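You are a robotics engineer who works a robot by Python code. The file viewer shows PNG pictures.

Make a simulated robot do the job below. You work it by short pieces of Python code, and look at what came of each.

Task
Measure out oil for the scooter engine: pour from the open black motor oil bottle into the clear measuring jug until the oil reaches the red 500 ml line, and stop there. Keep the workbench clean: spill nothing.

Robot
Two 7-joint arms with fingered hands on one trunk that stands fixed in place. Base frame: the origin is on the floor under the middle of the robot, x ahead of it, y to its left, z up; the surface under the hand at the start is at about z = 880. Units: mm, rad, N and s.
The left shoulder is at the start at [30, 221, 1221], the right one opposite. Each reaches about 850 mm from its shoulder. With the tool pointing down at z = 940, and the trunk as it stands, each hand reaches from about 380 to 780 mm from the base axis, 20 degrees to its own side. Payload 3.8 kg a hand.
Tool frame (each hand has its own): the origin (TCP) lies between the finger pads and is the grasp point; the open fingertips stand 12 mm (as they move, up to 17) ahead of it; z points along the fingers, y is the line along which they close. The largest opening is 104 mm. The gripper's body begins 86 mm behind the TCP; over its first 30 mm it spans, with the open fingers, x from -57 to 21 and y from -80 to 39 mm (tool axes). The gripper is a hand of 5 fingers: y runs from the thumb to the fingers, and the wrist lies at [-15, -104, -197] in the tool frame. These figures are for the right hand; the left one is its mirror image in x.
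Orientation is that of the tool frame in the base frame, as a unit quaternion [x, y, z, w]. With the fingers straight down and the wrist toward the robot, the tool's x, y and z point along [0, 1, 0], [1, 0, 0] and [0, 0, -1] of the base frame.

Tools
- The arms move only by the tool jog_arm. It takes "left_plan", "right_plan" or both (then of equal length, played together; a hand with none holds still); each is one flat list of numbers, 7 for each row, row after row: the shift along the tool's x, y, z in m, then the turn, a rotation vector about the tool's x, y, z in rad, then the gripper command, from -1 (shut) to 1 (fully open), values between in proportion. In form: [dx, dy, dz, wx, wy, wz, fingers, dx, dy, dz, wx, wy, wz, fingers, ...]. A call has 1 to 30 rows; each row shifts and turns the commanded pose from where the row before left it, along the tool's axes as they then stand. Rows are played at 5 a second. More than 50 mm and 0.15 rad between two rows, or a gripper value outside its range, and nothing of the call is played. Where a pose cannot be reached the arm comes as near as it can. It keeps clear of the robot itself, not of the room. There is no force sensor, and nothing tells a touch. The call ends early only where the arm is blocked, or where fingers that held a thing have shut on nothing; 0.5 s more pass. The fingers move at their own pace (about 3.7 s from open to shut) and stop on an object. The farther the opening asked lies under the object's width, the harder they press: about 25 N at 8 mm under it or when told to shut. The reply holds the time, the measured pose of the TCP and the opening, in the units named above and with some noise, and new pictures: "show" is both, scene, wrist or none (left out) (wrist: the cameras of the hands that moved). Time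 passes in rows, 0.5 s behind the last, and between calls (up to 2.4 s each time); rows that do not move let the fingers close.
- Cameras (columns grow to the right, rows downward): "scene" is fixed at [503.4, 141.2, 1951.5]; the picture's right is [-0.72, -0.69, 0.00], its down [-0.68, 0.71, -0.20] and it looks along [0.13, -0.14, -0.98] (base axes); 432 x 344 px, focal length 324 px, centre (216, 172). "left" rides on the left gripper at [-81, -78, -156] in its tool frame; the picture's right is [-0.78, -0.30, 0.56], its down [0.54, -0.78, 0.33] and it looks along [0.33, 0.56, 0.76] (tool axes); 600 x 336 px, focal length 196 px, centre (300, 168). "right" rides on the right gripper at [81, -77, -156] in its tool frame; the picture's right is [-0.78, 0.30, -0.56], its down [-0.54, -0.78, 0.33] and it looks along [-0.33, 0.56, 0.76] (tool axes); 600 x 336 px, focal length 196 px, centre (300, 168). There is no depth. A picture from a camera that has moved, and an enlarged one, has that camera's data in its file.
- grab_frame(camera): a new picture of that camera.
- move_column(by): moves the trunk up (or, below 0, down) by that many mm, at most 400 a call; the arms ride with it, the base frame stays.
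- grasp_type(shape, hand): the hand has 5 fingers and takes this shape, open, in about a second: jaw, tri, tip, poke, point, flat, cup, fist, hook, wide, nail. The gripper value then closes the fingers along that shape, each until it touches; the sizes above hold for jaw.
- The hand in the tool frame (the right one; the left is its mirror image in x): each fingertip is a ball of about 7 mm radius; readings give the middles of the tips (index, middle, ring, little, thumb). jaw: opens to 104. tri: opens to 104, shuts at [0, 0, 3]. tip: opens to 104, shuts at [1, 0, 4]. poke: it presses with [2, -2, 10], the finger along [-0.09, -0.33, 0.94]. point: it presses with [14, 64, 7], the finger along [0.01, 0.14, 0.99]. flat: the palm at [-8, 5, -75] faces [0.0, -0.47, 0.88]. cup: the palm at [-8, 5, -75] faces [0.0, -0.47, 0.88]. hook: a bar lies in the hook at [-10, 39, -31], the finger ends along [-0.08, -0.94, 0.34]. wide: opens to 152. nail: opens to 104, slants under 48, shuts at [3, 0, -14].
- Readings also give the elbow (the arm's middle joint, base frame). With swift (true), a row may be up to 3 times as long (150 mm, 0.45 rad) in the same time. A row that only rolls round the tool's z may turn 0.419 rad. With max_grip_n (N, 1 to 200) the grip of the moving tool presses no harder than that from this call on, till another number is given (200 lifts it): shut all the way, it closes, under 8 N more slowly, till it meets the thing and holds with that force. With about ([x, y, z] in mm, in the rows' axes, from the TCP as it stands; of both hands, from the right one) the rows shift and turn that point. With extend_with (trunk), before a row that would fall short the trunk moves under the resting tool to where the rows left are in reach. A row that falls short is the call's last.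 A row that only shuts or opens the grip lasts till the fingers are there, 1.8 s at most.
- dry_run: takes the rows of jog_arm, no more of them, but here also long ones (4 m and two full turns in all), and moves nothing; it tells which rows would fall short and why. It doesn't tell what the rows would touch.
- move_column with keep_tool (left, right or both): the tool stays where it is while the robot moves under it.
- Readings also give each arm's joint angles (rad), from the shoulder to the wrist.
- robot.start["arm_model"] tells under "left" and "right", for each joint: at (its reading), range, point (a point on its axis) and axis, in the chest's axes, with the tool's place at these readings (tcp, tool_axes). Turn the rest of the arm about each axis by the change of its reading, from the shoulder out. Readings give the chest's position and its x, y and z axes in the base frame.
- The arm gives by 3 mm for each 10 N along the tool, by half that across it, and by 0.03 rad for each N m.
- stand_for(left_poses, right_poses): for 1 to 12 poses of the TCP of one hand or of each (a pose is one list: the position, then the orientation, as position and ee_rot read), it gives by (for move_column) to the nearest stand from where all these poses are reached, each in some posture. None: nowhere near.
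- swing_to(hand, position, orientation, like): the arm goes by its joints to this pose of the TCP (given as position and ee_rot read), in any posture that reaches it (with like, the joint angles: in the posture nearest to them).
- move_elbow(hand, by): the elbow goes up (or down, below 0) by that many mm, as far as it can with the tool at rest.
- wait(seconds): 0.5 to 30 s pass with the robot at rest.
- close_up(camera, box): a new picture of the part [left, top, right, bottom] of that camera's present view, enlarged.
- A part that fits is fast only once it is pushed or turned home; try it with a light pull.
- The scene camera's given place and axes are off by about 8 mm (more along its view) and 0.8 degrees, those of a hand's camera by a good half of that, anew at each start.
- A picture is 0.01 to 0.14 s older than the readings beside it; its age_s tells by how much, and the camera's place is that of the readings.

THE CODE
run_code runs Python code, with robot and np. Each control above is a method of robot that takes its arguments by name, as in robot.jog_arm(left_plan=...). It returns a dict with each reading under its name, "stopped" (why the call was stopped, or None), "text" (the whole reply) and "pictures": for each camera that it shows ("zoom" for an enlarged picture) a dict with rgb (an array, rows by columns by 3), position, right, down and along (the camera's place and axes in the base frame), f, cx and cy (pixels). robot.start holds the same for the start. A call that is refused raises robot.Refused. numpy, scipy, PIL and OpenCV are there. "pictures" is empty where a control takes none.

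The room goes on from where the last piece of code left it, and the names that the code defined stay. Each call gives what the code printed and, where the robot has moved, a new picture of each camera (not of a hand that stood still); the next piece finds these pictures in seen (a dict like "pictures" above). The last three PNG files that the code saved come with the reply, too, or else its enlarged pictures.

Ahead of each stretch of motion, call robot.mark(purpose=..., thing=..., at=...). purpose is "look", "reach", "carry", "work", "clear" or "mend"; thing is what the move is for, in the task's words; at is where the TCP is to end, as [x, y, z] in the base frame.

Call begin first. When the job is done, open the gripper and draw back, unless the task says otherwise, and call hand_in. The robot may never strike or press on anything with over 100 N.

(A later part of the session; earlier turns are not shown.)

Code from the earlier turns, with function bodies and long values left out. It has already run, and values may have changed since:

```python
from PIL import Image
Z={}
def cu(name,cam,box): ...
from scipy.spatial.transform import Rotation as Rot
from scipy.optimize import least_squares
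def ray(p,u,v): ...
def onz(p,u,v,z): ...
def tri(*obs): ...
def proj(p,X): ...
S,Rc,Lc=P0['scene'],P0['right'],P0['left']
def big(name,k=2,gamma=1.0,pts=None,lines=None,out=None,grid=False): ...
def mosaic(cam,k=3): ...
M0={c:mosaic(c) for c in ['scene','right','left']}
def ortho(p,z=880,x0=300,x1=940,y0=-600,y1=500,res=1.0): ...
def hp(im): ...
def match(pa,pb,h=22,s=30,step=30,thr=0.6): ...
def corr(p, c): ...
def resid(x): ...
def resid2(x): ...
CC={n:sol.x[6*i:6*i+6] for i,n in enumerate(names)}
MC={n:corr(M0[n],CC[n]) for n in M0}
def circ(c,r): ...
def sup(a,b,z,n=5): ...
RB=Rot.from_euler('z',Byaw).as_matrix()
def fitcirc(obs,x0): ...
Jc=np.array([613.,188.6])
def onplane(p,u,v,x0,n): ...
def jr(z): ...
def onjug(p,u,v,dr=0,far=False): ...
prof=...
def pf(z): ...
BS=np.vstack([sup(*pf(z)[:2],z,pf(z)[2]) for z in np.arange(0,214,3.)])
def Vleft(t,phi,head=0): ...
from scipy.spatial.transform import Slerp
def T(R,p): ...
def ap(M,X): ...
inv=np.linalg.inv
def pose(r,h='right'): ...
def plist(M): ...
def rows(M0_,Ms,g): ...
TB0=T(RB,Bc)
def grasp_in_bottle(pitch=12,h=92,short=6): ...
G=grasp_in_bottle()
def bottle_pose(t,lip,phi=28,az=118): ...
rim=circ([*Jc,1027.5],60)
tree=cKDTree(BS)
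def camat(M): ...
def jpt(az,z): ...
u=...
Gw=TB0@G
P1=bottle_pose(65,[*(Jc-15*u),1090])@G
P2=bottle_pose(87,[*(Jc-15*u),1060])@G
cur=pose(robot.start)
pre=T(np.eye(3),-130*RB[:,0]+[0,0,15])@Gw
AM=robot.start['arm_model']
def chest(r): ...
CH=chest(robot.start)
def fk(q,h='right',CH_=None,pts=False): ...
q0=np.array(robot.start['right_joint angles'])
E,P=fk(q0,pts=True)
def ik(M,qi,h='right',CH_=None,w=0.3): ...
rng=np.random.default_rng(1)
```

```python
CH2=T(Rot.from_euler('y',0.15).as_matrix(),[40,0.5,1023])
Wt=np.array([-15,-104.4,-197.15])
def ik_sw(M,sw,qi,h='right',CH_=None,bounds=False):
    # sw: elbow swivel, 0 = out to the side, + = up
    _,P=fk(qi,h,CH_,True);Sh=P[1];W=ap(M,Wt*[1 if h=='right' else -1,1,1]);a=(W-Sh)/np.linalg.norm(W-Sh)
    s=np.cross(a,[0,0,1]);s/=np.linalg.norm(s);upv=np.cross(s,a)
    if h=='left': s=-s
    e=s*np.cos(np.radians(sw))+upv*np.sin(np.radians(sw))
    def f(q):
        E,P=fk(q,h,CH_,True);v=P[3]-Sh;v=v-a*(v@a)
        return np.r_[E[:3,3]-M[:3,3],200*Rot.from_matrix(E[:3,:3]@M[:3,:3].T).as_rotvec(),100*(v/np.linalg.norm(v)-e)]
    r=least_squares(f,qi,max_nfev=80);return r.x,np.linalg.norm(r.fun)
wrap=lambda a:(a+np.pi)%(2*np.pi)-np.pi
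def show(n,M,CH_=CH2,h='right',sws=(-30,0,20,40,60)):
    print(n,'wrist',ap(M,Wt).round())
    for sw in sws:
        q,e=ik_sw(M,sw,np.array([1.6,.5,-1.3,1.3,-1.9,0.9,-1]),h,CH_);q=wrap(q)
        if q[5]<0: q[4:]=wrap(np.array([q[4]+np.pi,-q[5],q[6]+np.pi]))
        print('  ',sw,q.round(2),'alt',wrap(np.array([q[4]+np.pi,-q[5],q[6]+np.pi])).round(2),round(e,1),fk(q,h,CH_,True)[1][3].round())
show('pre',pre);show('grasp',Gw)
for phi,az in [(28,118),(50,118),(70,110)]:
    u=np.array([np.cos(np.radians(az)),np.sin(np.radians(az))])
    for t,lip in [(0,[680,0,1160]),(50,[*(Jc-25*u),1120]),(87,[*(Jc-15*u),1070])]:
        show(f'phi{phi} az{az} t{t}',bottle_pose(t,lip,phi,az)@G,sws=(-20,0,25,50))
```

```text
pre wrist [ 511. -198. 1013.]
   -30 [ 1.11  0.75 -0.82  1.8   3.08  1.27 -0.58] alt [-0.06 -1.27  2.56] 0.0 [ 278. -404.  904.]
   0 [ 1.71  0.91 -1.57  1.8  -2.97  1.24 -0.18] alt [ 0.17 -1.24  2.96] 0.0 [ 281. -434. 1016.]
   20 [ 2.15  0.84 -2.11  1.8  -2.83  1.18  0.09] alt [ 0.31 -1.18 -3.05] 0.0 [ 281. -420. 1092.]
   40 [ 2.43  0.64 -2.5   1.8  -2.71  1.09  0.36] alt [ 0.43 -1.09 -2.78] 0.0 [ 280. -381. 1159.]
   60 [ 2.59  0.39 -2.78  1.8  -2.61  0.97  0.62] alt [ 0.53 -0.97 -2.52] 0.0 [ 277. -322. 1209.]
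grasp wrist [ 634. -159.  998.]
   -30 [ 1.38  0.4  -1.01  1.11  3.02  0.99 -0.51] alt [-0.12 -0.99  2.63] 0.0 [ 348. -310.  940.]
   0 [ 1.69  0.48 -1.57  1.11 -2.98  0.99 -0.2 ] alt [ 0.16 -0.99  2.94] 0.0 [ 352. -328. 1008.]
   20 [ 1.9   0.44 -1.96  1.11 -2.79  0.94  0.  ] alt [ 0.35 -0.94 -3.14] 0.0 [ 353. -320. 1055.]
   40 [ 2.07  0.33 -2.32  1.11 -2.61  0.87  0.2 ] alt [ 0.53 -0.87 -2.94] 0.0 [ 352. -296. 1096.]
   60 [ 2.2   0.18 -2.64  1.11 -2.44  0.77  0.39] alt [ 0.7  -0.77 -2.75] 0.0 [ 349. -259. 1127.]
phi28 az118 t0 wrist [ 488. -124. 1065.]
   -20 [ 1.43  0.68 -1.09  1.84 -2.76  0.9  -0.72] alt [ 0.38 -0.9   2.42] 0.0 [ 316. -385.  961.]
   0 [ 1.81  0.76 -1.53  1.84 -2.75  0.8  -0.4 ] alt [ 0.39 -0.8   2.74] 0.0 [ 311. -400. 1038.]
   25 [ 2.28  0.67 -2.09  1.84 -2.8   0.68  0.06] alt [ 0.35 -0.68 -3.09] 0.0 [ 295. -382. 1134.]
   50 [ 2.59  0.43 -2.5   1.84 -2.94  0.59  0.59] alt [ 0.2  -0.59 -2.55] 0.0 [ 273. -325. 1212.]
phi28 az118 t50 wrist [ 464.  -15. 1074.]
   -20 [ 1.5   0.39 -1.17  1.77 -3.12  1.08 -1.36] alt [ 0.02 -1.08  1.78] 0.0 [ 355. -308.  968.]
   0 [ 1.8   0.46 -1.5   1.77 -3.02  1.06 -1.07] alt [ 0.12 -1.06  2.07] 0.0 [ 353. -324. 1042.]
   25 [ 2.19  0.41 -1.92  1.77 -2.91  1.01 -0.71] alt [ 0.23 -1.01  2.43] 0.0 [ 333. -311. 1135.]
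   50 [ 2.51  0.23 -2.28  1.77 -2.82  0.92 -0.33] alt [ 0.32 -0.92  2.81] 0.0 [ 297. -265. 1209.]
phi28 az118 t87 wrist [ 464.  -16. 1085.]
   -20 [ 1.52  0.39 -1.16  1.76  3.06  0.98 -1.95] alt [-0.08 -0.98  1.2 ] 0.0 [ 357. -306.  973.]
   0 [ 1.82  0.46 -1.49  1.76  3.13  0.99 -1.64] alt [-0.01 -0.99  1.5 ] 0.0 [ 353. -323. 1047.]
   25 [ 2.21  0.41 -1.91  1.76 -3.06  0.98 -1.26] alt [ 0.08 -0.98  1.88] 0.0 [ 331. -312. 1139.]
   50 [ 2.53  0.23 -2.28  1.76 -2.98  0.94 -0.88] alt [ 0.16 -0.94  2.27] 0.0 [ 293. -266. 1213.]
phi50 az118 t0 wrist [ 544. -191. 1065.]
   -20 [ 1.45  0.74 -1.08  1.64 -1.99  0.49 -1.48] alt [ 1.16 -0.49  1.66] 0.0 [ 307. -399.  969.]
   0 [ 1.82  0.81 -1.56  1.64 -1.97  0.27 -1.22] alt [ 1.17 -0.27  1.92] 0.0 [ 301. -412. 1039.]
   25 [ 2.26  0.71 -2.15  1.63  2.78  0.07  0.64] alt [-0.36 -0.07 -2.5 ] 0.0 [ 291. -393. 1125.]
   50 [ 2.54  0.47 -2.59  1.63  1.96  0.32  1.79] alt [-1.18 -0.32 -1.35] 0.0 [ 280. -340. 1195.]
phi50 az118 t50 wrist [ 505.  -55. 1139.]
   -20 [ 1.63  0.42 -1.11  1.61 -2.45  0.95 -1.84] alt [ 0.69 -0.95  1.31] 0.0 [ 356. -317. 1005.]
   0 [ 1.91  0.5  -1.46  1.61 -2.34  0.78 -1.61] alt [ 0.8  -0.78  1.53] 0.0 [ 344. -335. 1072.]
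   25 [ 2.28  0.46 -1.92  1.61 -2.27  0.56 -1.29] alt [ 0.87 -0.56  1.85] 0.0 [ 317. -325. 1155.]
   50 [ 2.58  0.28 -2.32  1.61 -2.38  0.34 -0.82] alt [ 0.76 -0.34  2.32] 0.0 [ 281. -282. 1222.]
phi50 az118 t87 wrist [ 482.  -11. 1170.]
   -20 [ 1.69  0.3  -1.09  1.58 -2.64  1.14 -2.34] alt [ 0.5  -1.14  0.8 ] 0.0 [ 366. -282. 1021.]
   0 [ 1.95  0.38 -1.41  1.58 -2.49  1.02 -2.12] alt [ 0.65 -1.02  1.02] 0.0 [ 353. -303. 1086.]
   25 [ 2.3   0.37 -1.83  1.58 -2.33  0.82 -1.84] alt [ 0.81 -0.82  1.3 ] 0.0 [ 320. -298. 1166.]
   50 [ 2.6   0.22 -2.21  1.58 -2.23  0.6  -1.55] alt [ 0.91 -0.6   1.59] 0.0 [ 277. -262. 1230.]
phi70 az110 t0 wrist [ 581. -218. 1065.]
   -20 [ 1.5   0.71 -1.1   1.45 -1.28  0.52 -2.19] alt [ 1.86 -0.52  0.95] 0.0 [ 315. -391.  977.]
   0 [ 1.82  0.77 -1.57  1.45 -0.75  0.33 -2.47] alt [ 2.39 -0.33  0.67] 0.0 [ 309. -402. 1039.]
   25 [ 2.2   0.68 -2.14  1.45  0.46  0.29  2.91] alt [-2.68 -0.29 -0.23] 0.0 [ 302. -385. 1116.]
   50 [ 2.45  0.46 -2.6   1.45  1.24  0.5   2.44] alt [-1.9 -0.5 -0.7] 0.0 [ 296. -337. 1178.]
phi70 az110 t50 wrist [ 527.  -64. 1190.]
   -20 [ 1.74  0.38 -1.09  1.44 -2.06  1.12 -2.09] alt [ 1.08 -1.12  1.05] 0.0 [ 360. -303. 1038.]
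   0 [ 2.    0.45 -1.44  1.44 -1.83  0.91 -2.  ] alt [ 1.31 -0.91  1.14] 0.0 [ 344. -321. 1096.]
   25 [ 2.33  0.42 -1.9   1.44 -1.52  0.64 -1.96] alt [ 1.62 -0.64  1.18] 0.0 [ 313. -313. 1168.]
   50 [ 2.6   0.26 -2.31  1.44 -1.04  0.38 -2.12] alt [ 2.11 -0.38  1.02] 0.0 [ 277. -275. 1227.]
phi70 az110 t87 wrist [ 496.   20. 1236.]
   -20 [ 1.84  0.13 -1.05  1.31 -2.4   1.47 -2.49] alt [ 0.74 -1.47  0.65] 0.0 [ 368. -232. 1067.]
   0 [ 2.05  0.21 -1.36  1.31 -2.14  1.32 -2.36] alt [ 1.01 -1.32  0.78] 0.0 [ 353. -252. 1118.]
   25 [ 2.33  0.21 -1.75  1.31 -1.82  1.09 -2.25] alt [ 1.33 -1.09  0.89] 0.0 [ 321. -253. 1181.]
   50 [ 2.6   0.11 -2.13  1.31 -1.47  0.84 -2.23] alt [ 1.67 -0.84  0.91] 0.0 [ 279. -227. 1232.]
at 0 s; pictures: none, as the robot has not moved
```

```python
HS=np.array([[x,y,z,r] for x in (6,-11,-28,-43) for y,z,r in [(62,-2,12),(62,-30,12),(50,-55,14)]]+[[-17,25,-75,40],[-17,-10,-100,40],[-15,-45,-120,42],[-15,-70,-152,42],[-15,-104,-197,55],[0,-60,0,10],[0,-58,-30,13],[5,-45,-60,20],[5,-35,-85,25],[45,-80,-160,15],[85,-86,-168,32]],float)
HL=HS*[-1,1,1,1]
G=grasp_in_bottle(16,92,8);Gw=TB0@G
show('grasp',Gw)
PHI,AZ=42,116;u=np.array([np.cos(np.radians(AZ)),np.sin(np.radians(AZ))])
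RP=[]
for t,lip in [(20,[660,60,1160]),(50,[*(Jc-25*u),1125]),(70,[*(Jc-15*u),1095]),(87,[*(Jc-15*u),1075])]:
    B=bottle_pose(t,lip,PHI,AZ);M=B@G;show(f't{t}',M,sws=(0,25,50));print(camat(M)['position'],proj(camat(M),[jpt(-123,946),jpt(-105,946),jpt(30,946)]).round().tolist())
    RP.append(np.vstack([np.c_[ap(M,HS[:,:3]),HS[:,3]],np.c_[ap(B,BS[::37]),np.full(len(BS[::37]),5)]]))
print('vise',tri((MC['scene'],474,1022),(MC['left'],929,900)),onz(MC['left'],1060,850,890),onz(MC['scene'],522,938,980))
obst=np.vstack(RP+[np.c_[circ([*Jc,1027],65)[::8],np.full(13,3)],np.array([[787,y,z,3] for y in range(117,520,40) for z in range(900,1190,40)]),[[660,463,930,50],[400,330,950,90]]])
occ=np.vstack(RP[2:])
CAML=inv(pose(robot.start,'left'))@T(np.c_[MC['left']['right'],MC['left']['down'],MC['left']['along']],MC['left']['position'])
def camL(M):
    C=M@CAML;return dict(position=C[:3,3],right=C[:3,0],down=C[:3,1],along=C[:3,2],f=196.1,cx=300,cy=168)
def segd(a,b,S_):
    d=b-a;t=np.clip((S_[:,:3]-a)@d/(d@d),0,1);return (np.linalg.norm(a+t[:,None]*d-S_[:,:3],axis=1)-S_[:,3]).min()
qL0=np.array(robot.start['left_joint angles']);rgL=np.array(AM['left']['range'])
L0=pose(robot.start,'left');Ln=jpt(-114,946);nrm=np.array([np.cos(np.radians(-114)),np.sin(np.radians(-114)),-0.068])
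def evalL(q,side):
    M,P=fk(q,'left',CH2,True);c=camL(M);H=np.c_[ap(M,HL[:,:3]),HL[:,3]]
    H=np.vstack([H,[[*(P[3]+(P[5]-P[3])*s),50] for s in (0,.3,.6)]])
    cl=(np.linalg.norm(H[:,None,:3]-obst[None,:,:3],axis=2)-H[:,None,3]-obst[None,:,3]).min()
    v=c['position']-Ln;d=np.linalg.norm(v);v/=d
    uv=proj(c,[Ln,[*Jc,1085],[*Jc,880]])
    return dict(M=M,cl=cl,d=d,face=side*(v@nrm),el=np.degrees(np.arcsin(v[2])),uv=uv,occ=segd(c['position'],Ln,occ),own=min(segd(c['position'],x,H[:21]) for x in [Ln,np.array([*Jc,1075]),np.array([*Jc,900])]),sc=segd(S['position'],np.array([*Jc,1000]),H),elb=P[3],low=(H[:,2]-H[:,3]).min(),cam=c['position'])
def cost(q,side):
    e=evalL(q,side);p=lambda x:np.maximum(x,0)
    return np.r_[p(80-e['cl'])/5,p(0.38-e['face'])*40,p(e['el']-48)/3,p(e['d']-400)/20,(p(np.abs(e['uv']-[300,168])-[260,140])/8).ravel(),p(25-e['occ'])/4,p(30-e['own'])/4,p(50-e['sc'])/8,p(960-e['low'])/10,p(np.abs(q-rgL.mean(1))-(rgL[:,1]-rgL[:,0])/2+0.25)*20,(e['M'][:3,3]-L0[:3,3]+[0,0,150])/150,Rot.from_matrix(e['M'][:3,:3]@L0[:3,:3].T).as_rotvec()*1.2,(q-qL0)*0.3]
res={}
for side in (1,-1):
    best=min((least_squares(cost,qL0+rng.normal(0,.3,7),args=(side,),max_nfev=50) for _ in range(5)),key=lambda s:s.cost)
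    res[side]=best.x;print(side,best.cost,best.x,evalL(best.x,side))
```

```text
grasp wrist [ 635. -159. 1012.]
   -30 [ 1.41  0.39 -1.    1.11  3.1   1.03 -0.61] alt [-0.04 -1.03  2.54] 0.0 [ 350. -310.  946.]
   0 [ 1.71  0.48 -1.57  1.11 -2.89  1.   -0.3 ] alt [ 0.25 -1.    2.84] 0.0 [ 352. -328. 1015.]
   20 [ 1.92  0.44 -1.96  1.11 -2.69  0.94 -0.11] alt [ 0.45 -0.94  3.03] 0.0 [ 352. -320. 1062.]
   40 [ 2.1   0.33 -2.31  1.11 -2.51  0.86  0.08] alt [ 0.63 -0.86 -3.06] 0.0 [ 350. -296. 1103.]
   60 [ 2.22  0.18 -2.64  1.11 -2.33  0.74  0.26] alt [ 0.81 -0.74 -2.88] 0.0 [ 346. -260. 1133.]
t20 wrist [ 505. -124. 1109.]
   0 [ 1.88  0.71 -1.51  1.74 -2.44  0.7  -1.06] alt [ 0.71 -0.7   2.08] 0.0 [ 316. -389. 1058.]
   25 [ 2.32  0.64 -2.05  1.74 -2.49  0.5  -0.62] alt [ 0.65 -0.5   2.52] 0.0 [ 293. -373. 1148.]
   50 [ 2.63  0.41 -2.47  1.74 -2.81  0.35  0.06] alt [ 0.33 -0.35 -3.08] 0.0 [ 266. -321. 1220.]
[ 545.586  -47.236 1176.334] [[190.0, 384.0], [203.0, 362.0], [176.0, 303.0]]
t50 wrist [ 475.  -29. 1130.]
   0 [ 1.89  0.47 -1.45  1.7  -2.61  1.   -1.41] alt [ 0.53 -1.    1.73] 0.0 [ 348. -327. 1067.]
   25 [ 2.27  0.44 -1.89  1.7  -2.5   0.83 -1.08] alt [ 0.64 -0.83  2.06] 0.0 [ 320. -318. 1155.]
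   50 [ 2.59  0.27 -2.27  1.7  -2.47  0.63 -0.71] alt [ 0.67 -0.63  2.43] 0.0 [ 279. -276. 1225.]
[ 503.251   71.801 1162.259] [[170.0, 372.0], [190.0, 350.0], [155.0, 272.0]]
t70 wrist [ 467.  -13. 1137.]
   0 [ 1.9   0.42 -1.43  1.69 -2.69  1.08 -1.7 ] alt [ 0.45 -1.08  1.44] 0.0 [ 352. -314. 1071.]
   25 [ 2.27  0.4  -1.86  1.69 -2.55  0.92 -1.39] alt [ 0.59 -0.92  1.75] 0.0 [ 322. -308. 1157.]
   50 [ 2.59  0.24 -2.23  1.69 -2.47  0.74 -1.05] alt [ 0.67 -0.74  2.09] 0.0 [ 279. -268. 1227.]
[ 492.438   93.97  1140.911] [[88.0, 368.0], [121.0, 346.0], [101.0, 246.0]]
t87 wrist [ 459.    3. 1145.]
   0 [ 1.91  0.38 -1.42  1.68 -2.76  1.13 -1.97] alt [ 0.39 -1.13  1.18] 0.0 [ 355. -302. 1074.]
   25 [ 2.27  0.36 -1.83  1.68 -2.6   0.99 -1.65] alt [ 0.54 -0.99  1.49] 0.0 [ 324. -297. 1160.]
   50 [ 2.59  0.22 -2.19  1.68 -2.49  0.81 -1.33] alt [ 0.65 -0.81  1.81] 0.0 [ 279. -260. 1229.]
[ 486.224  106.711 1123.934] [[-1.0, 353.0], [48.0, 333.0], [55.0, 212.0]]
vise (array([427.485, 476.285, 925.294]), [2.1937182724627866, 2.193718272462904]) [425.435 356.533 890.   ] [453.02  375.709 980.   ]
1 0.8540750203266513 [ 2.544  1.008 -1.387  2.272  1.1   -1.761  0.582] {'M': array([[  -0.054,    0.813,    0.58 ,  445.686],
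       [   0.772,   -0.335,    0.541,  211.943],
       [   0.634,    0.476,   -0.609, 1197.277],
       [   0.   ,    0.   ,    0.   ,    1.   ]]), 'cl': np.float64(79.63928960371632), 'd': np.float64(396.4457690401042), 'face': np.float64(0.3762510843192501), 'el': np.float64(40.42730976366961), 'uv': array([[491.864, 142.969],
       [380.374, 145.7  ],
       [501.277, 174.744]]), 'occ': np.float64(24.452502208631557), 'own': np.float64(52.7707769469816), 'sc': np.float64(79.70682900380118), 'elb': array([ 197.845,  453.06 , 1153.308]), 'low': np.float64(1103.3081668960099), 'cam': array([ 293.496,   89.573, 1203.088])}
-1 1.1116508687802131 [ 2.717  1.188 -2.196  1.431  2.53  -1.102 -0.392] {'M': array([[   0.618,    0.778,    0.112,  563.008],
       [   0.731,   -0.516,   -0.446,  303.12 ],
       [  -0.29 ,    0.358,   -0.888, 1108.651],
       [   0.   ,    0.   ,    0.   ,    1.   ]]), 'cl': np.float64(79.90892893293574), 'd': np.float64(400.60655827423926), 'face': np.float64(0.37958168393121455), 'el': np.float64(48.09621171543419), 'uv': array([[379.923, 189.929],
       [335.556, 144.908],
       [362.242, 224.172]]), 'occ': np.float64(83.50394054798377), 'own': np.float64(34.499207770533815), 'sc': np.float64(74.11381783963856), 'elb': array([ 165.067,  483.527, 1118.116]), 'low': np.float64(1068.11649759194), 'cam': array([ 432.012,  354.578, 1244.158])}
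at 0 s; pictures: none, as the robot has not moved
```

```python
def interp(A,B,s):
    return T(Slerp([0,1],Rot.from_matrix([A[:3,:3],B[:3,:3]]))(s).as_matrix(),A[:3,3]*(1-s)+B[:3,3]*s)
def ease(n,r=0.25):
    t=(np.arange(n)+.5)/n;v=np.minimum(1,np.minimum(t,1-t)/r);v=np.sin(v*np.pi/2);return np.clip(np.cumsum(v)/v.sum(),0,1)
def line(A,B,n,about=(0,0,0)):
    O=T(np.eye(3),about);return [interp(A@O,B@O,s)@inv(O) for s in ease(n)]
LV=fk(res[1],'left',CH2);LV[:3,:3]=Rot.from_matrix(LV[:3,:3]).as_matrix()
R0=pose(robot.start)
up=lambda dz:T(np.eye(3),[0,0,dz])
for pitch in (16,22,28,35,42):
    PRE=TB0@grasp_in_bottle(pitch,92+45,130)
    r=robot.dry_run(right_plan=rows(R0,line(R0,up(200)@PRE,16),1),left_plan=rows(L0,line(L0,LV,16),1))
    print(pitch,r['text'][:330])
print(r.keys())
show('pre',TB0@grasp_in_bottle(30,137,130))
```

```text
16 left hand would fall short: row 14, 15 (row 14: joint 4 at its end (1 is at the shoulder); short by 5.0 mm and 0.052 rad; the last pose is in reach with the trunk moved by -100.0 mm; with extend_with the robot looks for a place from which the rows are in reach)
left fingertips at the last pose, as now bent (base frame): [[494.0,
22 left hand would fall short: row 14, 15 (row 14: joint 4 at its end (1 is at the shoulder); short by 5.0 mm and 0.052 rad; the last pose is in reach with the trunk moved by -100.0 mm; with extend_with the robot looks for a place from which the rows are in reach)
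left fingertips at the last pose, as now bent (base frame): [[494.0,
28 left hand would fall short: row 14, 15 (row 14: joint 4 at its end (1 is at the shoulder); short by 5.0 mm and 0.052 rad; the last pose is in reach with the trunk moved by -100.0 mm; with extend_with the robot looks for a place from which the rows are in reach)
left fingertips at the last pose, as now bent (base frame): [[494.0,
35 left hand would fall short: row 14, 15 (row 14: joint 4 at its end (1 is at the shoulder); short by 5.0 mm and 0.052 rad; the last pose is in reach with the trunk moved by -100.0 mm; with extend_with the robot looks for a place from which the rows are in reach)
left fingertips at the last pose, as now bent (base frame): [[494.0,
42 left hand would fall short: row 14, 15 (row 14: joint 4 at its end (1 is at the shoulder); short by 5.0 mm and 0.052 rad; the last pose is in reach with the trunk moved by -100.0 mm; with extend_with the robot looks for a place from which the rows are in reach)
left fingertips at the last pose, as now bent (base frame): [[494.0,
dict_keys(['stopped', 'text', 'left hand would fall short', 'left fingertips at the last pose, as now bent (base frame)', 'right fingertips at the last pose, as now bent (base frame)', 'pictures'])
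pre wrist [ 533. -191. 1103.]
   -30 [ 1.37  0.67 -0.86  1.66 -2.88  1.49 -0.92] alt [ 0.26 -1.49  2.22] 0.0 [ 314. -385.  953.]
   0 [ 1.89  0.82 -1.55  1.66 -2.55  1.34 -0.59] alt [ 0.59 -1.34  2.56] 0.0 [ 296. -414. 1055.]
   20 [ 2.27  0.76 -2.04  1.66 -2.36  1.19 -0.39] alt [ 0.78 -1.19  2.75] 0.0 [ 282. -403. 1125.]
   40 [ 2.54  0.59 -2.44  1.66 -2.19  1.   -0.21] alt [ 0.95 -1.    2.93] 0.0 [ 269. -368. 1187.]
   60 [ 2.7   0.36 -2.73  1.66 -2.04  0.79 -0.05] alt [ 1.1  -0.79  3.09] 0.0 [ 256. -313. 1232.]
at 0 s; pictures: scene
```

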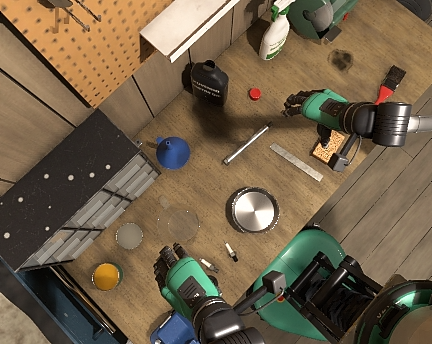

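```python
LV=fk(res[-1],'left',CH2);LV[:3,:3]=Rot.from_matrix(LV[:3,:3]).as_matrix();LV[:3,3]=[560,325,1108]
print(proj(camL(LV),[Ln,[*Jc,1085],[*Jc,880]]))
PRE=TB0@grasp_in_bottle(24,92+55,135)
rp=rows(R0,line(R0,up(200)@PRE,17),1);lp=rows(L0,line(L0,up(200)@LV,17),1)
d=robot.dry_run(right_plan=rp,left_plan=lp);print(d['text'])
print(np.linalg.norm(np.reshape(rp,(-1,7))[:,3:6],axis=1).max())
if 'fall short' not in ''.join(d.keys()):
    robot.mark(purpose='reach',thing='black motor oil bottle',at=list(map(float,(up(200)@PRE)[:3,3])))
    r=robot.jog_arm(right_plan=rp,left_plan=lp);print(r['text'])
```

```text
[[384.144 181.456]
 [342.489 135.614]
 [366.544 215.569]]
every row is in reach
left fingertips at the last pose, as now bent (base frame): [[601.0, 289.0, 1328.0], [613.0, 300.0, 1323.0], [624.0, 314.0, 1322.0], [629.0, 335.0, 1333.0], [514.0, 354.0, 1285.0]]
right fingertips at the last pose, as now bent (base frame): [[753.0, -292.0, 1232.0], [748.0, -295.0, 1216.0], [737.0, -298.0, 1202.0], [715.0, -303.0, 1196.0], [715.0, -182.0, 1227.0]]
0.11890104931991355
clock: 4.0
left_position: [559.3, 324.1, 1308.6]
left_ee_rot: [0.869, 0.434, -0.053, 0.234]
left_gripper_width: 103.9
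left_shape: jaw
left_fingertips: [[-6.2, 57.6, 3.6], [11.2, 58.3, 4.9], [28.2, 59.9, -0.4], [43.2, 56.7, -19.6], [0.1, -58.8, 1.8]]
left_joint angles: [1.482, 0.873, -0.449, 1.159, 1.688, -1.581, -0.25]
left_elbow: [227.1, 438.4, 1215.9]
right_position: [731.6, -239.7, 1227.5]
right_ee_rot: [0.828, 0.128, 0.539, -0.083]
right_gripper_width: 103.4
right_shape: jaw
right_fingertips: [[6.0, 58.6, 2.5], [-11.4, 59.1, 3.5], [-28.0, 58.1, 0.0], [-42.7, 56.9, -19.6], [-0.2, -59.5, 2.5]]
right_joint angles: [1.513, 0.696, -1.18, 1.482, -2.81, 1.276, -0.702]
right_elbow: [270.4, -389.5, 1199.6]
left joints allow a turn about the tool's z of: [0.698, -2.443]
right joints allow a turn about the tool's z of: [5.236, -0.349]
trunk travel left (down, up): [-295.0, 161.0]
chest position: [-9.2, 0.1, 1222.9]
chest axes: [[0.9975, 0.0, -0.0706], [0.0, 1.0, -0.0001], [0.0706, 0.0001, 0.9975]]
at 4 s; pictures: scene, right, left
```

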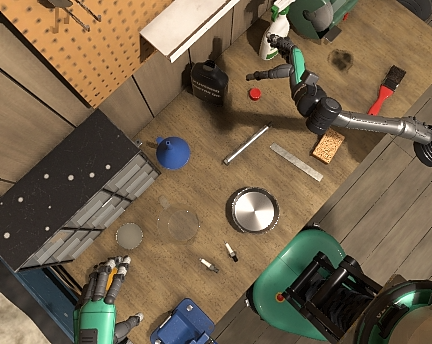

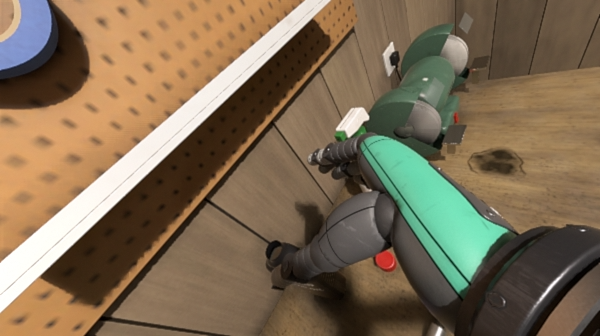

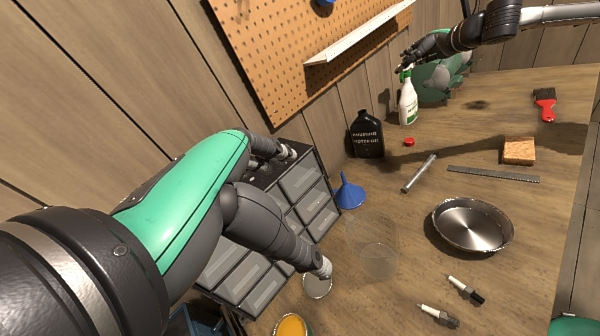

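```python
r1=r
M1={c:mosaic(c) for c in ['scene','left']}
robot.mark(purpose='reach',thing='black motor oil bottle',at=list(map(float,PRE[:3,3])))
r=robot.move_column(by=-200);print(r['text'])
```

```text
clock: 6.2
left_position: [565.8, 326.2, 1180.2]
left_ee_rot: [0.868, 0.438, -0.051, 0.229]
left_gripper_width: 103.9
left_shape: jaw
left_fingertips: [[-6.2, 57.6, 3.6], [11.2, 58.3, 4.9], [28.2, 59.9, -0.4], [43.2, 56.7, -19.6], [0.1, -58.8, 1.8]]
left_joint angles: [1.438, 0.843, -0.183, 1.33, 1.578, -1.686, -0.171]
left_elbow: [261.2, 435.9, 1060.0]
right_position: [733.7, -237.5, 1096.3]
right_ee_rot: [0.832, 0.128, 0.534, -0.084]
right_gripper_width: 103.5
right_shape: jaw
right_fingertips: [[6.0, 58.6, 2.5], [-11.4, 59.1, 3.5], [-28.0, 58.1, 0.0], [-42.7, 56.9, -19.6], [-0.2, -59.5, 2.5]]
right_joint angles: [1.56, 0.764, -1.107, 1.649, -2.829, 1.363, -0.7]
right_elbow: [290.9, -403.2, 1062.7]
trunk travel left (down, up): [-180.0, 276.0]
chest position: [27.2, -0.3, 1106.3]
chest axes: [[0.9803, 0.0002, -0.1977], [-0.0002, 1.0, 0.0002], [0.1977, -0.0002, 0.9803]]
stopped: the arm was blocked; the commanded pose is now the measured one
at 6 s; pictures: scene, right, left, 118_zoom.png, 119_zoom.png, 120_zoom.png
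```

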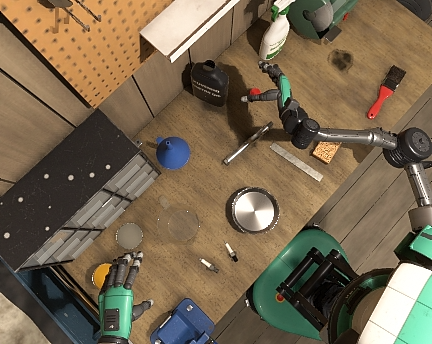

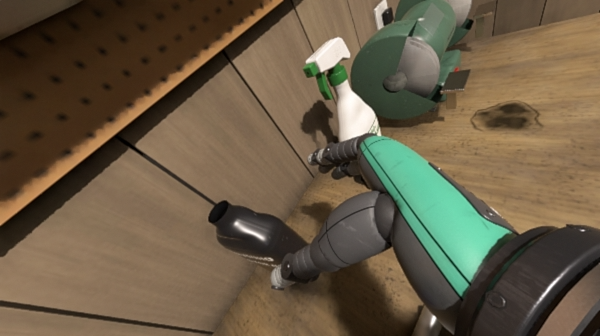

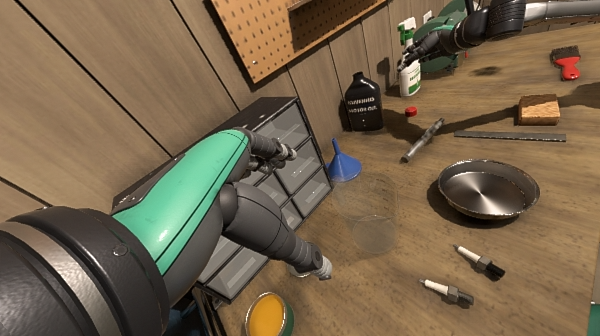

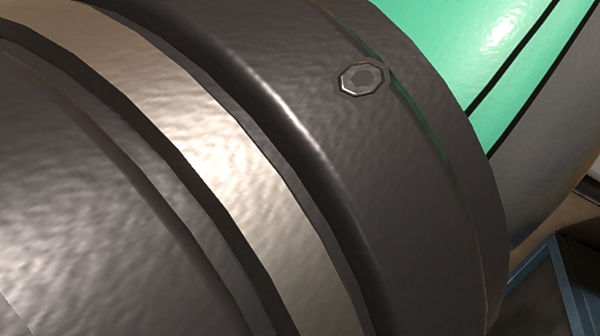

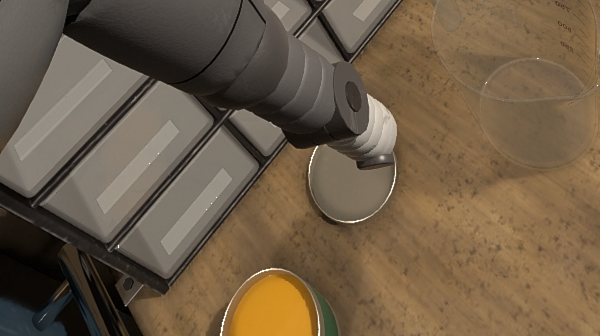

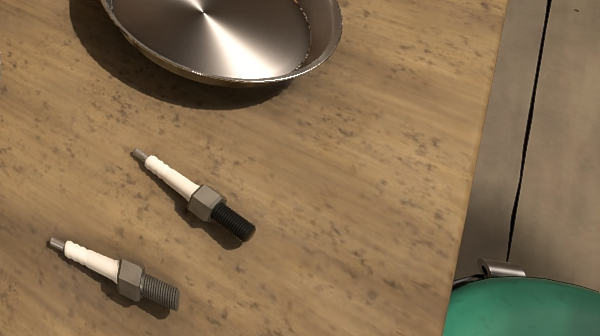

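```python
r2=r
def cuC(name,cam,box):
    p=corr(robot.close_up(camera=cam,box=box)['pictures']['zoom'],CC[cam]);Z[name]=p;return p
cuC('s_vise','scene',[130,270,240,344]);cuC('s_knee','scene',[240,200,400,344])
for h in ['left','right']:
    E,P=fk(r[h+'_joint angles'],h,chest(r),True);print(h,P.round(),proj(corr(S,CC['scene']),P).round().tolist(),E[:3,3])
E,P=fk(r['left_joint angles'],'left',chest(r),True)
big('s_vise',2,0.7,lines=[P[1:]]);big('s_knee',2,0.7)
print(proj(MC['left'],[P[3],P[3]-[0,0,55]]))
Image.fromarray(M0['left']['rgb'][760:,820:1260]).resize((1100,620),Image.LANCZOS).save('vise_l.png')
```

```text
left [[  66.  152. 1099.]
 [  66.  221. 1099.]
 [ 121.  286. 1080.]
 [ 263.  435. 1062.]
 [ 339.  464. 1134.]
 [ 470.  477. 1314.]
 [ 501.  441. 1287.]] [[349.0, 370.0], [330.0, 393.0], [293.0, 394.0], [207.0, 396.0], [173.0, 395.0], [102.0, 394.0], [110.0, 359.0]] [ 564.518  325.465 1180.001]
right [[  66. -152. 1099.]
 [  66. -221. 1099.]
 [ 128. -282. 1086.]
 [ 293. -404. 1064.]
 [ 383. -350. 1094.]
 [ 526. -194. 1165.]
 [ 574. -214. 1147.]] [[425.0, 274.0], [441.0, 253.0], [432.0, 219.0], [405.0, 147.0], [373.0, 137.0], [303.0, 134.0], [292.0, 119.0]] [ 734.202 -237.876 1096.46 ]
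[[ 957.138 1267.748]
 [1000.312 1208.655]]
at 6 s; pictures: s_vise_b.png, s_knee_b.png, vise_l.png
```

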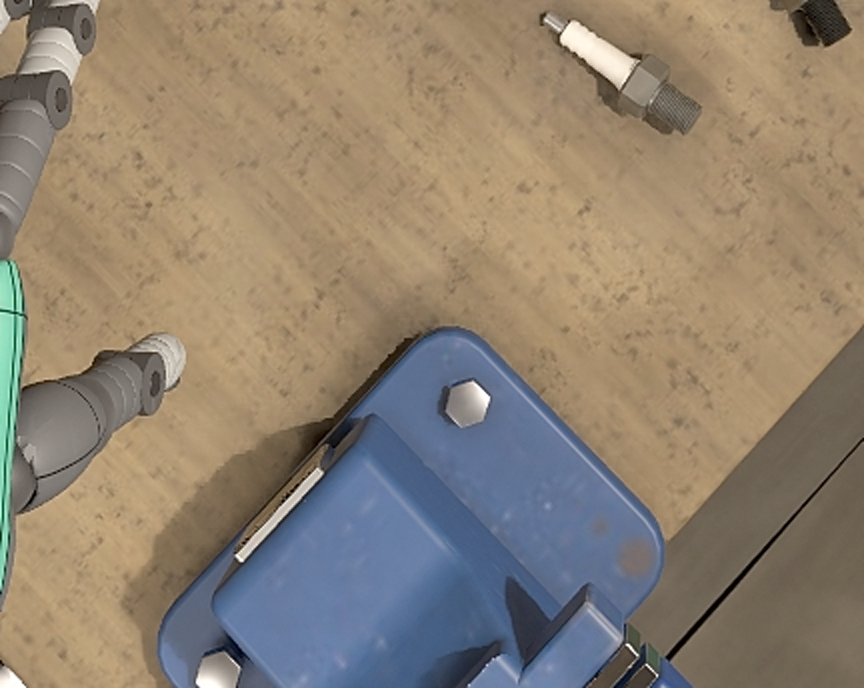

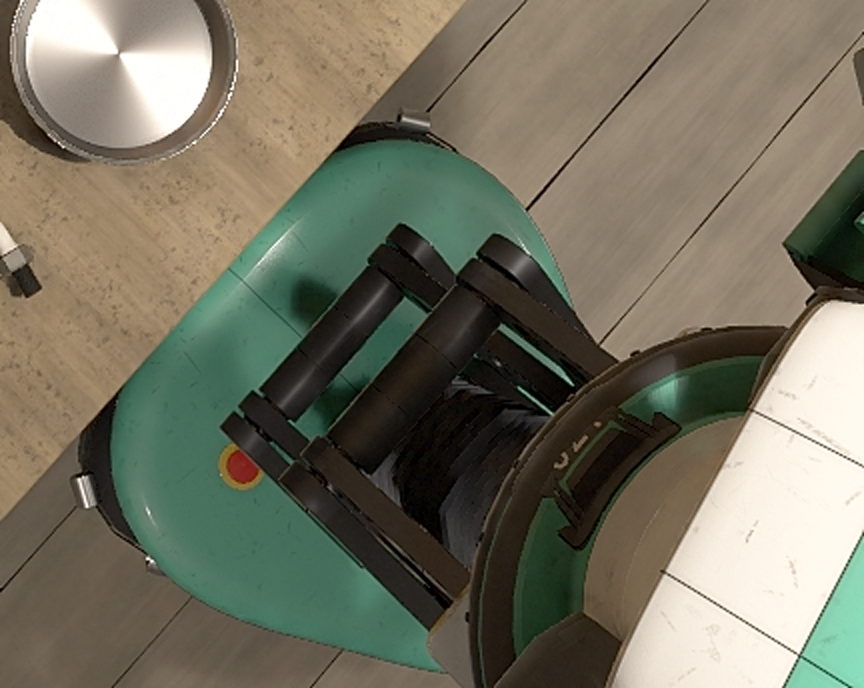

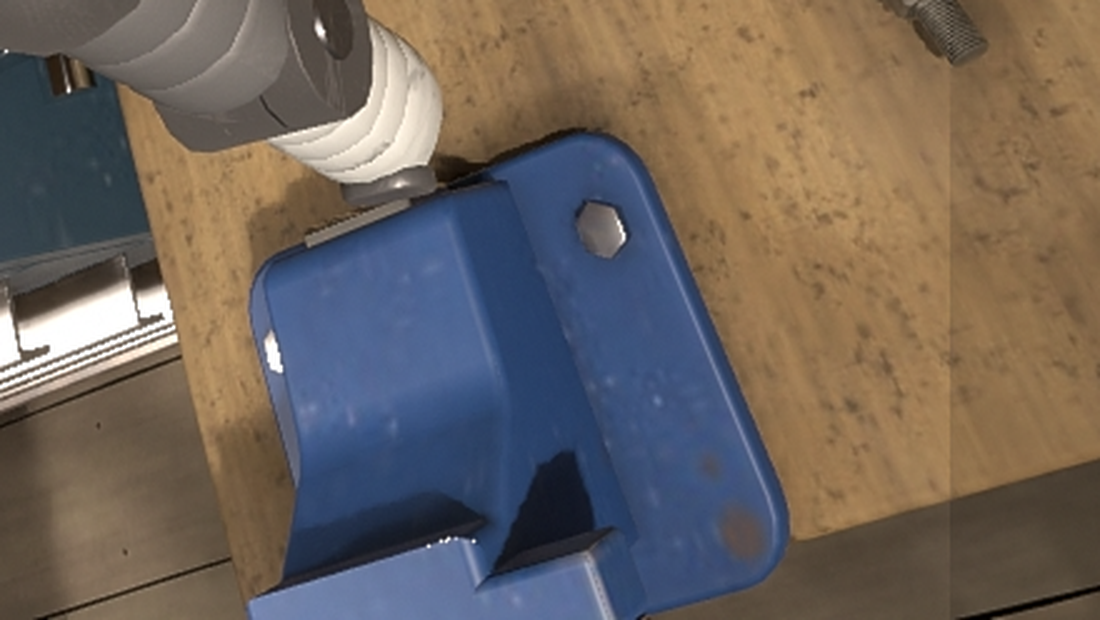

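```python
print('jaw corner',tri((Z['s_vise'],589/2,600/2),(MC['left'],820+590/2.5,760+556/2.5)))
print('jaw gap',onz(Z['s_vise'],638/2,655/2,1010))
CH3=chest(r)
cur=pose(r)
for pitch in (12,16,20):
    G=grasp_in_bottle(pitch,92,8);Gw=TB0@G
    print(np.linalg.norm(ap(Gw,Wt)-[66,-221,1099]))
    show('grasp',Gw,CH3,sws=(-20,0,20,40))
    print(robot.dry_run(right_plan=rows(cur,line(cur,Gw,10),1))['text'][:300])
```

```text
jaw corner (array([ 357.39 ,  347.944, 1006.884]), [0.3352197639475543, 0.3352197639474187])
jaw gap [ 334.012  348.305 1010.   ]
578.7639355680219
grasp wrist [ 633. -159.  998.]
   -20 [ 1.43  0.37 -1.22  0.95  2.96  0.89 -0.25] alt [-0.18 -0.89  2.89] 0.0 [ 336. -301. 1013.]
   0 [ 1.6   0.4  -1.59  0.95 -3.13  0.9  -0.06] alt [ 0.01 -0.9   3.08] 0.0 [ 343. -307. 1052.]
   20 [ 1.78  0.36 -1.96  0.95 -2.93  0.88  0.13] alt [ 0.21 -0.88 -3.01] 0.0 [ 349. -299. 1091.]
   40 [ 1.93  0.27 -2.32  0.95 -2.74  0.84  0.32] alt [ 0.4  -0.84 -2.82] 0.0 [ 353. -279. 1125.]
every row is in reach
right fingertips at the last pose, as now bent (base frame): [[872.0, -255.0, 975.0], [870.0, -257.0, 958.0], [863.0, -259.0, 942.0], [842.0, -263.0, 931.0], [835.0, -144.0, 969.0]]
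578.7955490152519
grasp wrist [ 635. -159. 1012.]
   -20 [ 1.45  0.37 -1.22  0.95  3.05  0.91 -0.36] alt [-0.09 -0.91  2.78] 0.0 [ 338. -300. 1019.]
   0 [ 1.63  0.39 -1.59  0.95 -3.03  0.91 -0.17] alt [ 0.11 -0.91  2.97] 0.0 [ 344. -306. 1058.]
   20 [ 1.8   0.36 -1.96  0.95 -2.83  0.88  0.02] alt [ 0.31 -0.88 -3.12] 0.0 [ 349. -299. 1097.]
   40 [ 1.95  0.27 -2.31  0.95 -2.64  0.82  0.2 ] alt [ 0.5  -0.82 -2.94] 0.0 [ 352. -278. 1131.]
every row is in reach
right fingertips at the last pose, as now bent (base frame): [[873.0, -255.0, 974.0], [869.0, -257.0, 957.0], [861.0, -259.0, 942.0], [839.0, -264.0, 933.0], [835.0, -144.0, 969.0]]
580.0988295860312
grasp wrist [ 638. -158. 1025.]
   -20 [ 1.47  0.36 -1.21  0.94 -3.14  0.94 -0.47] alt [ 0.   -0.94  2.68] 0.0 [ 340. -298. 1026.]
   0 [ 1.65  0.39 -1.59  0.94 -2.94  0.92 -0.28] alt [ 0.21 -0.92  2.86] 0.0 [ 346. -304. 1064.]
   20 [ 1.82  0.35 -1.96  0.94 -2.73  0.88 -0.1 ] alt [ 0.41 -0.88  3.04] 0.0 [ 350. -297. 1103.]
   40 [ 1.97  0.27 -2.31  0.94 -2.53  0.8   0.07] alt [ 0.61 -0.8  -3.07] 0.0 [ 352. -277. 1137.]
every row is in reach
right fingertips at the last pose, as now bent (base frame): [[873.0, -255.0, 974.0], [869.0, -257.0, 957.0], [859.0, -260.0, 943.0], [837.0, -265.0, 935.0], [835.0, -144.0, 969.0]]
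at 6 s; pictures: scene
```

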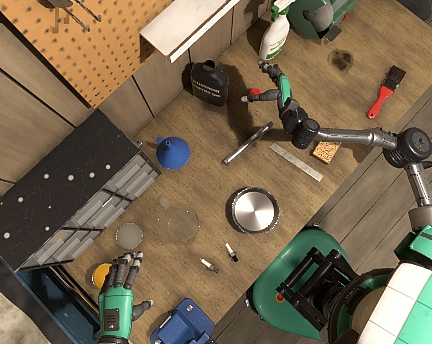

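```python
robot.mark(purpose='mend',thing='left elbow, clear of the vise',at=list(map(float,r['left_position'])))
r=robot.move_elbow(hand='left',by=80);print(r['text'])
cuC('l_jug2','left',[322,165,422,260]);big('l_jug2',2,0.8)
```

```text
clock: 8.1
left_position: [566.1, 325.2, 1177.8]
left_ee_rot: [0.868, 0.437, -0.052, 0.229]
left_gripper_width: 103.9
left_shape: jaw
left_fingertips: [[-6.2, 57.6, 3.6], [11.2, 58.3, 4.9], [28.2, 59.9, -0.4], [43.2, 56.7, -19.6], [0.1, -58.8, 1.8]]
left_joint angles: [2.004, 1.199, -1.218, 1.326, 2.168, -1.302, -0.291]
left_elbow: [192.8, 483.1, 1137.3]
right_position: [735.3, -237.8, 1093.9]
right_ee_rot: [0.832, 0.127, 0.533, -0.083]
right_gripper_width: 103.5
right_shape: jaw
right_fingertips: [[6.0, 58.6, 2.5], [-11.4, 59.1, 3.5], [-28.0, 58.1, 0.0], [-42.7, 56.9, -19.6], [-0.2, -59.5, 2.5]]
right_joint angles: [1.56, 0.766, -1.107, 1.651, -2.827, 1.365, -0.702]
right_elbow: [296.1, -406.0, 1063.5]
trunk travel left (down, up): [-180.0, 276.0]
chest position: [28.2, 0.1, 1104.9]
chest axes: [[0.9799, 0.0001, -0.1995], [-0.0001, 1.0, 0.0], [0.1995, 0.0001, 0.9799]]
at 8 s; pictures: scene, l_jug2_b.png
```

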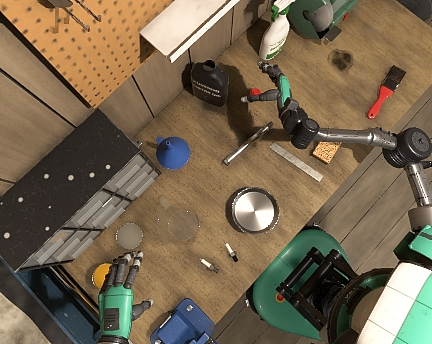

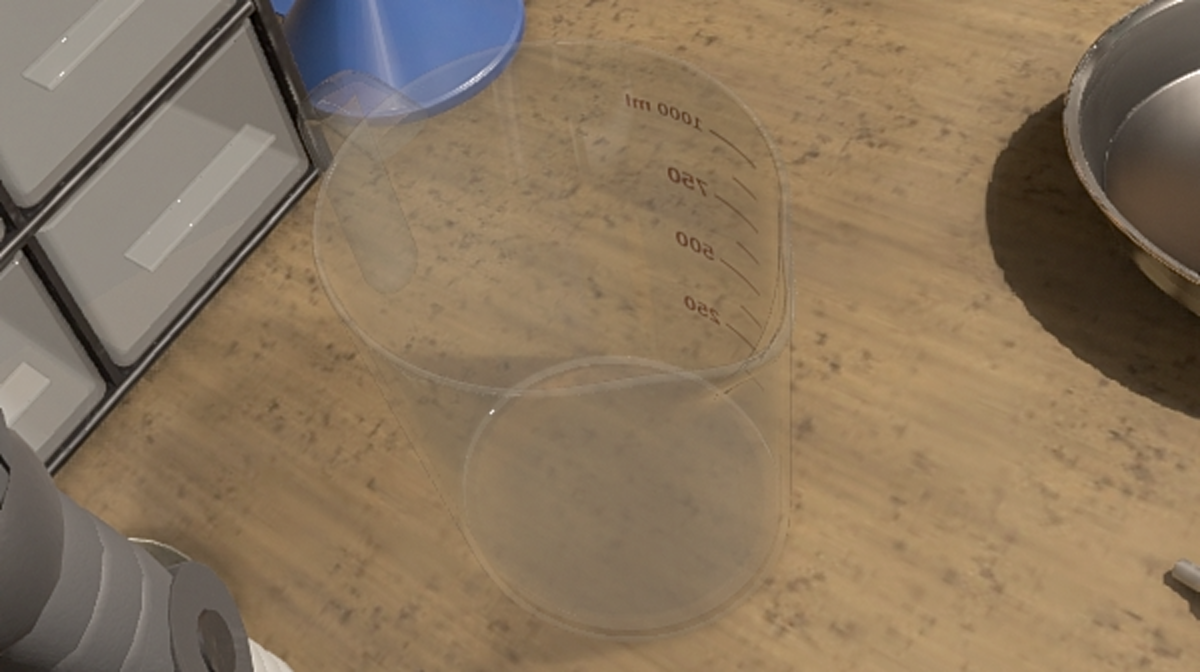

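```python
G=grasp_in_bottle(18,90,8);Gw=TB0@G
cur=pose(r);CH3=chest(r)
cuC('r_b2','right',[190,180,340,300]);cuC('l_b2','left',[330,62,400,140])
BM=[sup(57,29.5,6),sup(57,29.5,148),circ([0,0,213],17)]
big('r_b2',2,0.5,lines=[ap(TB0,L) for L in BM]);big('l_b2',2,0.6,lines=[ap(TB0,L) for L in BM])
PHI,AZ=40,116;u=np.array([np.cos(np.radians(AZ)),np.sin(np.radians(AZ))])
keys=[TB0@grasp_in_bottle(21,125,85),Gw,T(np.eye(3),[-15,-3,45])@Gw,T(np.eye(3),[-110,40,75])@Gw]
for t,lip in [(5,[680,-20,1170]),(25,[655,90,1160]),(50,[*(Jc-30*u),1130]),(70,[*(Jc-15*u),1095]),(90,[*(Jc-15*u),1075])]:
    keys.append(bottle_pose(t,lip,PHI,AZ)@G);show(str(t),keys[-1],CH3,sws=(0,25))
print(robot.dry_run(right_plan=rows(cur,keys+keys[-2::-1],1))['text'][:400])
cuC('l_w','left',[300,100,450,260])
B=bottle_pose(86,[*(Jc-15*u),1075],PHI,AZ)
big('l_w',2,0.8,lines=[ap(B,sup(a,b,z,n)) for z,a,b,n in prof]+[circ([*Jc,1027.5],59),circ([*Jc,946.3],jr(946.3)),circ([*Jc,881],49.3)])
```

```text
5 wrist [ 513. -181. 1100.]
   0 [ 1.78  0.84 -1.57  1.73 -2.58  0.5  -0.78] alt [ 0.56 -0.5   2.36] 0.0 [ 285. -418. 1098.]
   25 [ 2.25  0.73 -2.17  1.73 -2.92  0.37 -0.08] alt [ 0.22 -0.37  3.06] 0.0 [ 282. -398. 1189.]
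25 wrist [ 497.  -89. 1119.]
   0 [ 1.81  0.62 -1.55  1.72 -2.73  0.77 -0.95] alt [ 0.42 -0.77  2.2 ] 0.0 [ 321. -367. 1107.]
   25 [ 2.21  0.54 -2.05  1.72 -2.76  0.65 -0.5 ] alt [ 0.38 -0.65  2.64] 0.0 [ 311. -349. 1197.]
50 wrist [ 472.  -25. 1131.]
   0 [ 1.82  0.47 -1.53  1.72 -2.84  0.99 -1.27] alt [ 0.31 -0.99  1.87] 0.0 [ 341. -327. 1112.]
   25 [ 2.2   0.41 -1.96  1.72 -2.74  0.89 -0.91] alt [ 0.4  -0.89  2.24] 0.0 [ 326. -312. 1203.]
70 wrist [ 463.   -6. 1131.]
   0 [ 1.82  0.42 -1.53  1.71 -2.94  1.08 -1.55] alt [ 0.21 -1.08  1.59] 0.0 [ 345. -313. 1112.]
   25 [ 2.19  0.36 -1.94  1.71 -2.81  0.99 -1.2 ] alt [ 0.33 -0.99  1.94] 0.0 [ 330. -299. 1202.]
90 wrist [ 455.   10. 1141.]
   0 [ 1.83  0.38 -1.52  1.71 -3.01  1.13 -1.86] alt [ 0.13 -1.13  1.28] 0.0 [ 349. -301. 1117.]
   25 [ 2.2   0.33 -1.91  1.71 -2.86  1.07 -1.52] alt [ 0.28 -1.07  1.62] 0.0 [ 331. -288. 1206.]
every row is in reach
right fingertips at the last pose, as now bent (base frame): [[799.0, -277.0, 1009.0], [794.0, -279.0, 993.0], [785.0, -282.0, 979.0], [762.0, -288.0, 972.0], [760.0, -166.0, 1004.0]]
at 8 s; pictures: scene, r_b2_b.png, l_b2_b.png, l_w_b.png
```

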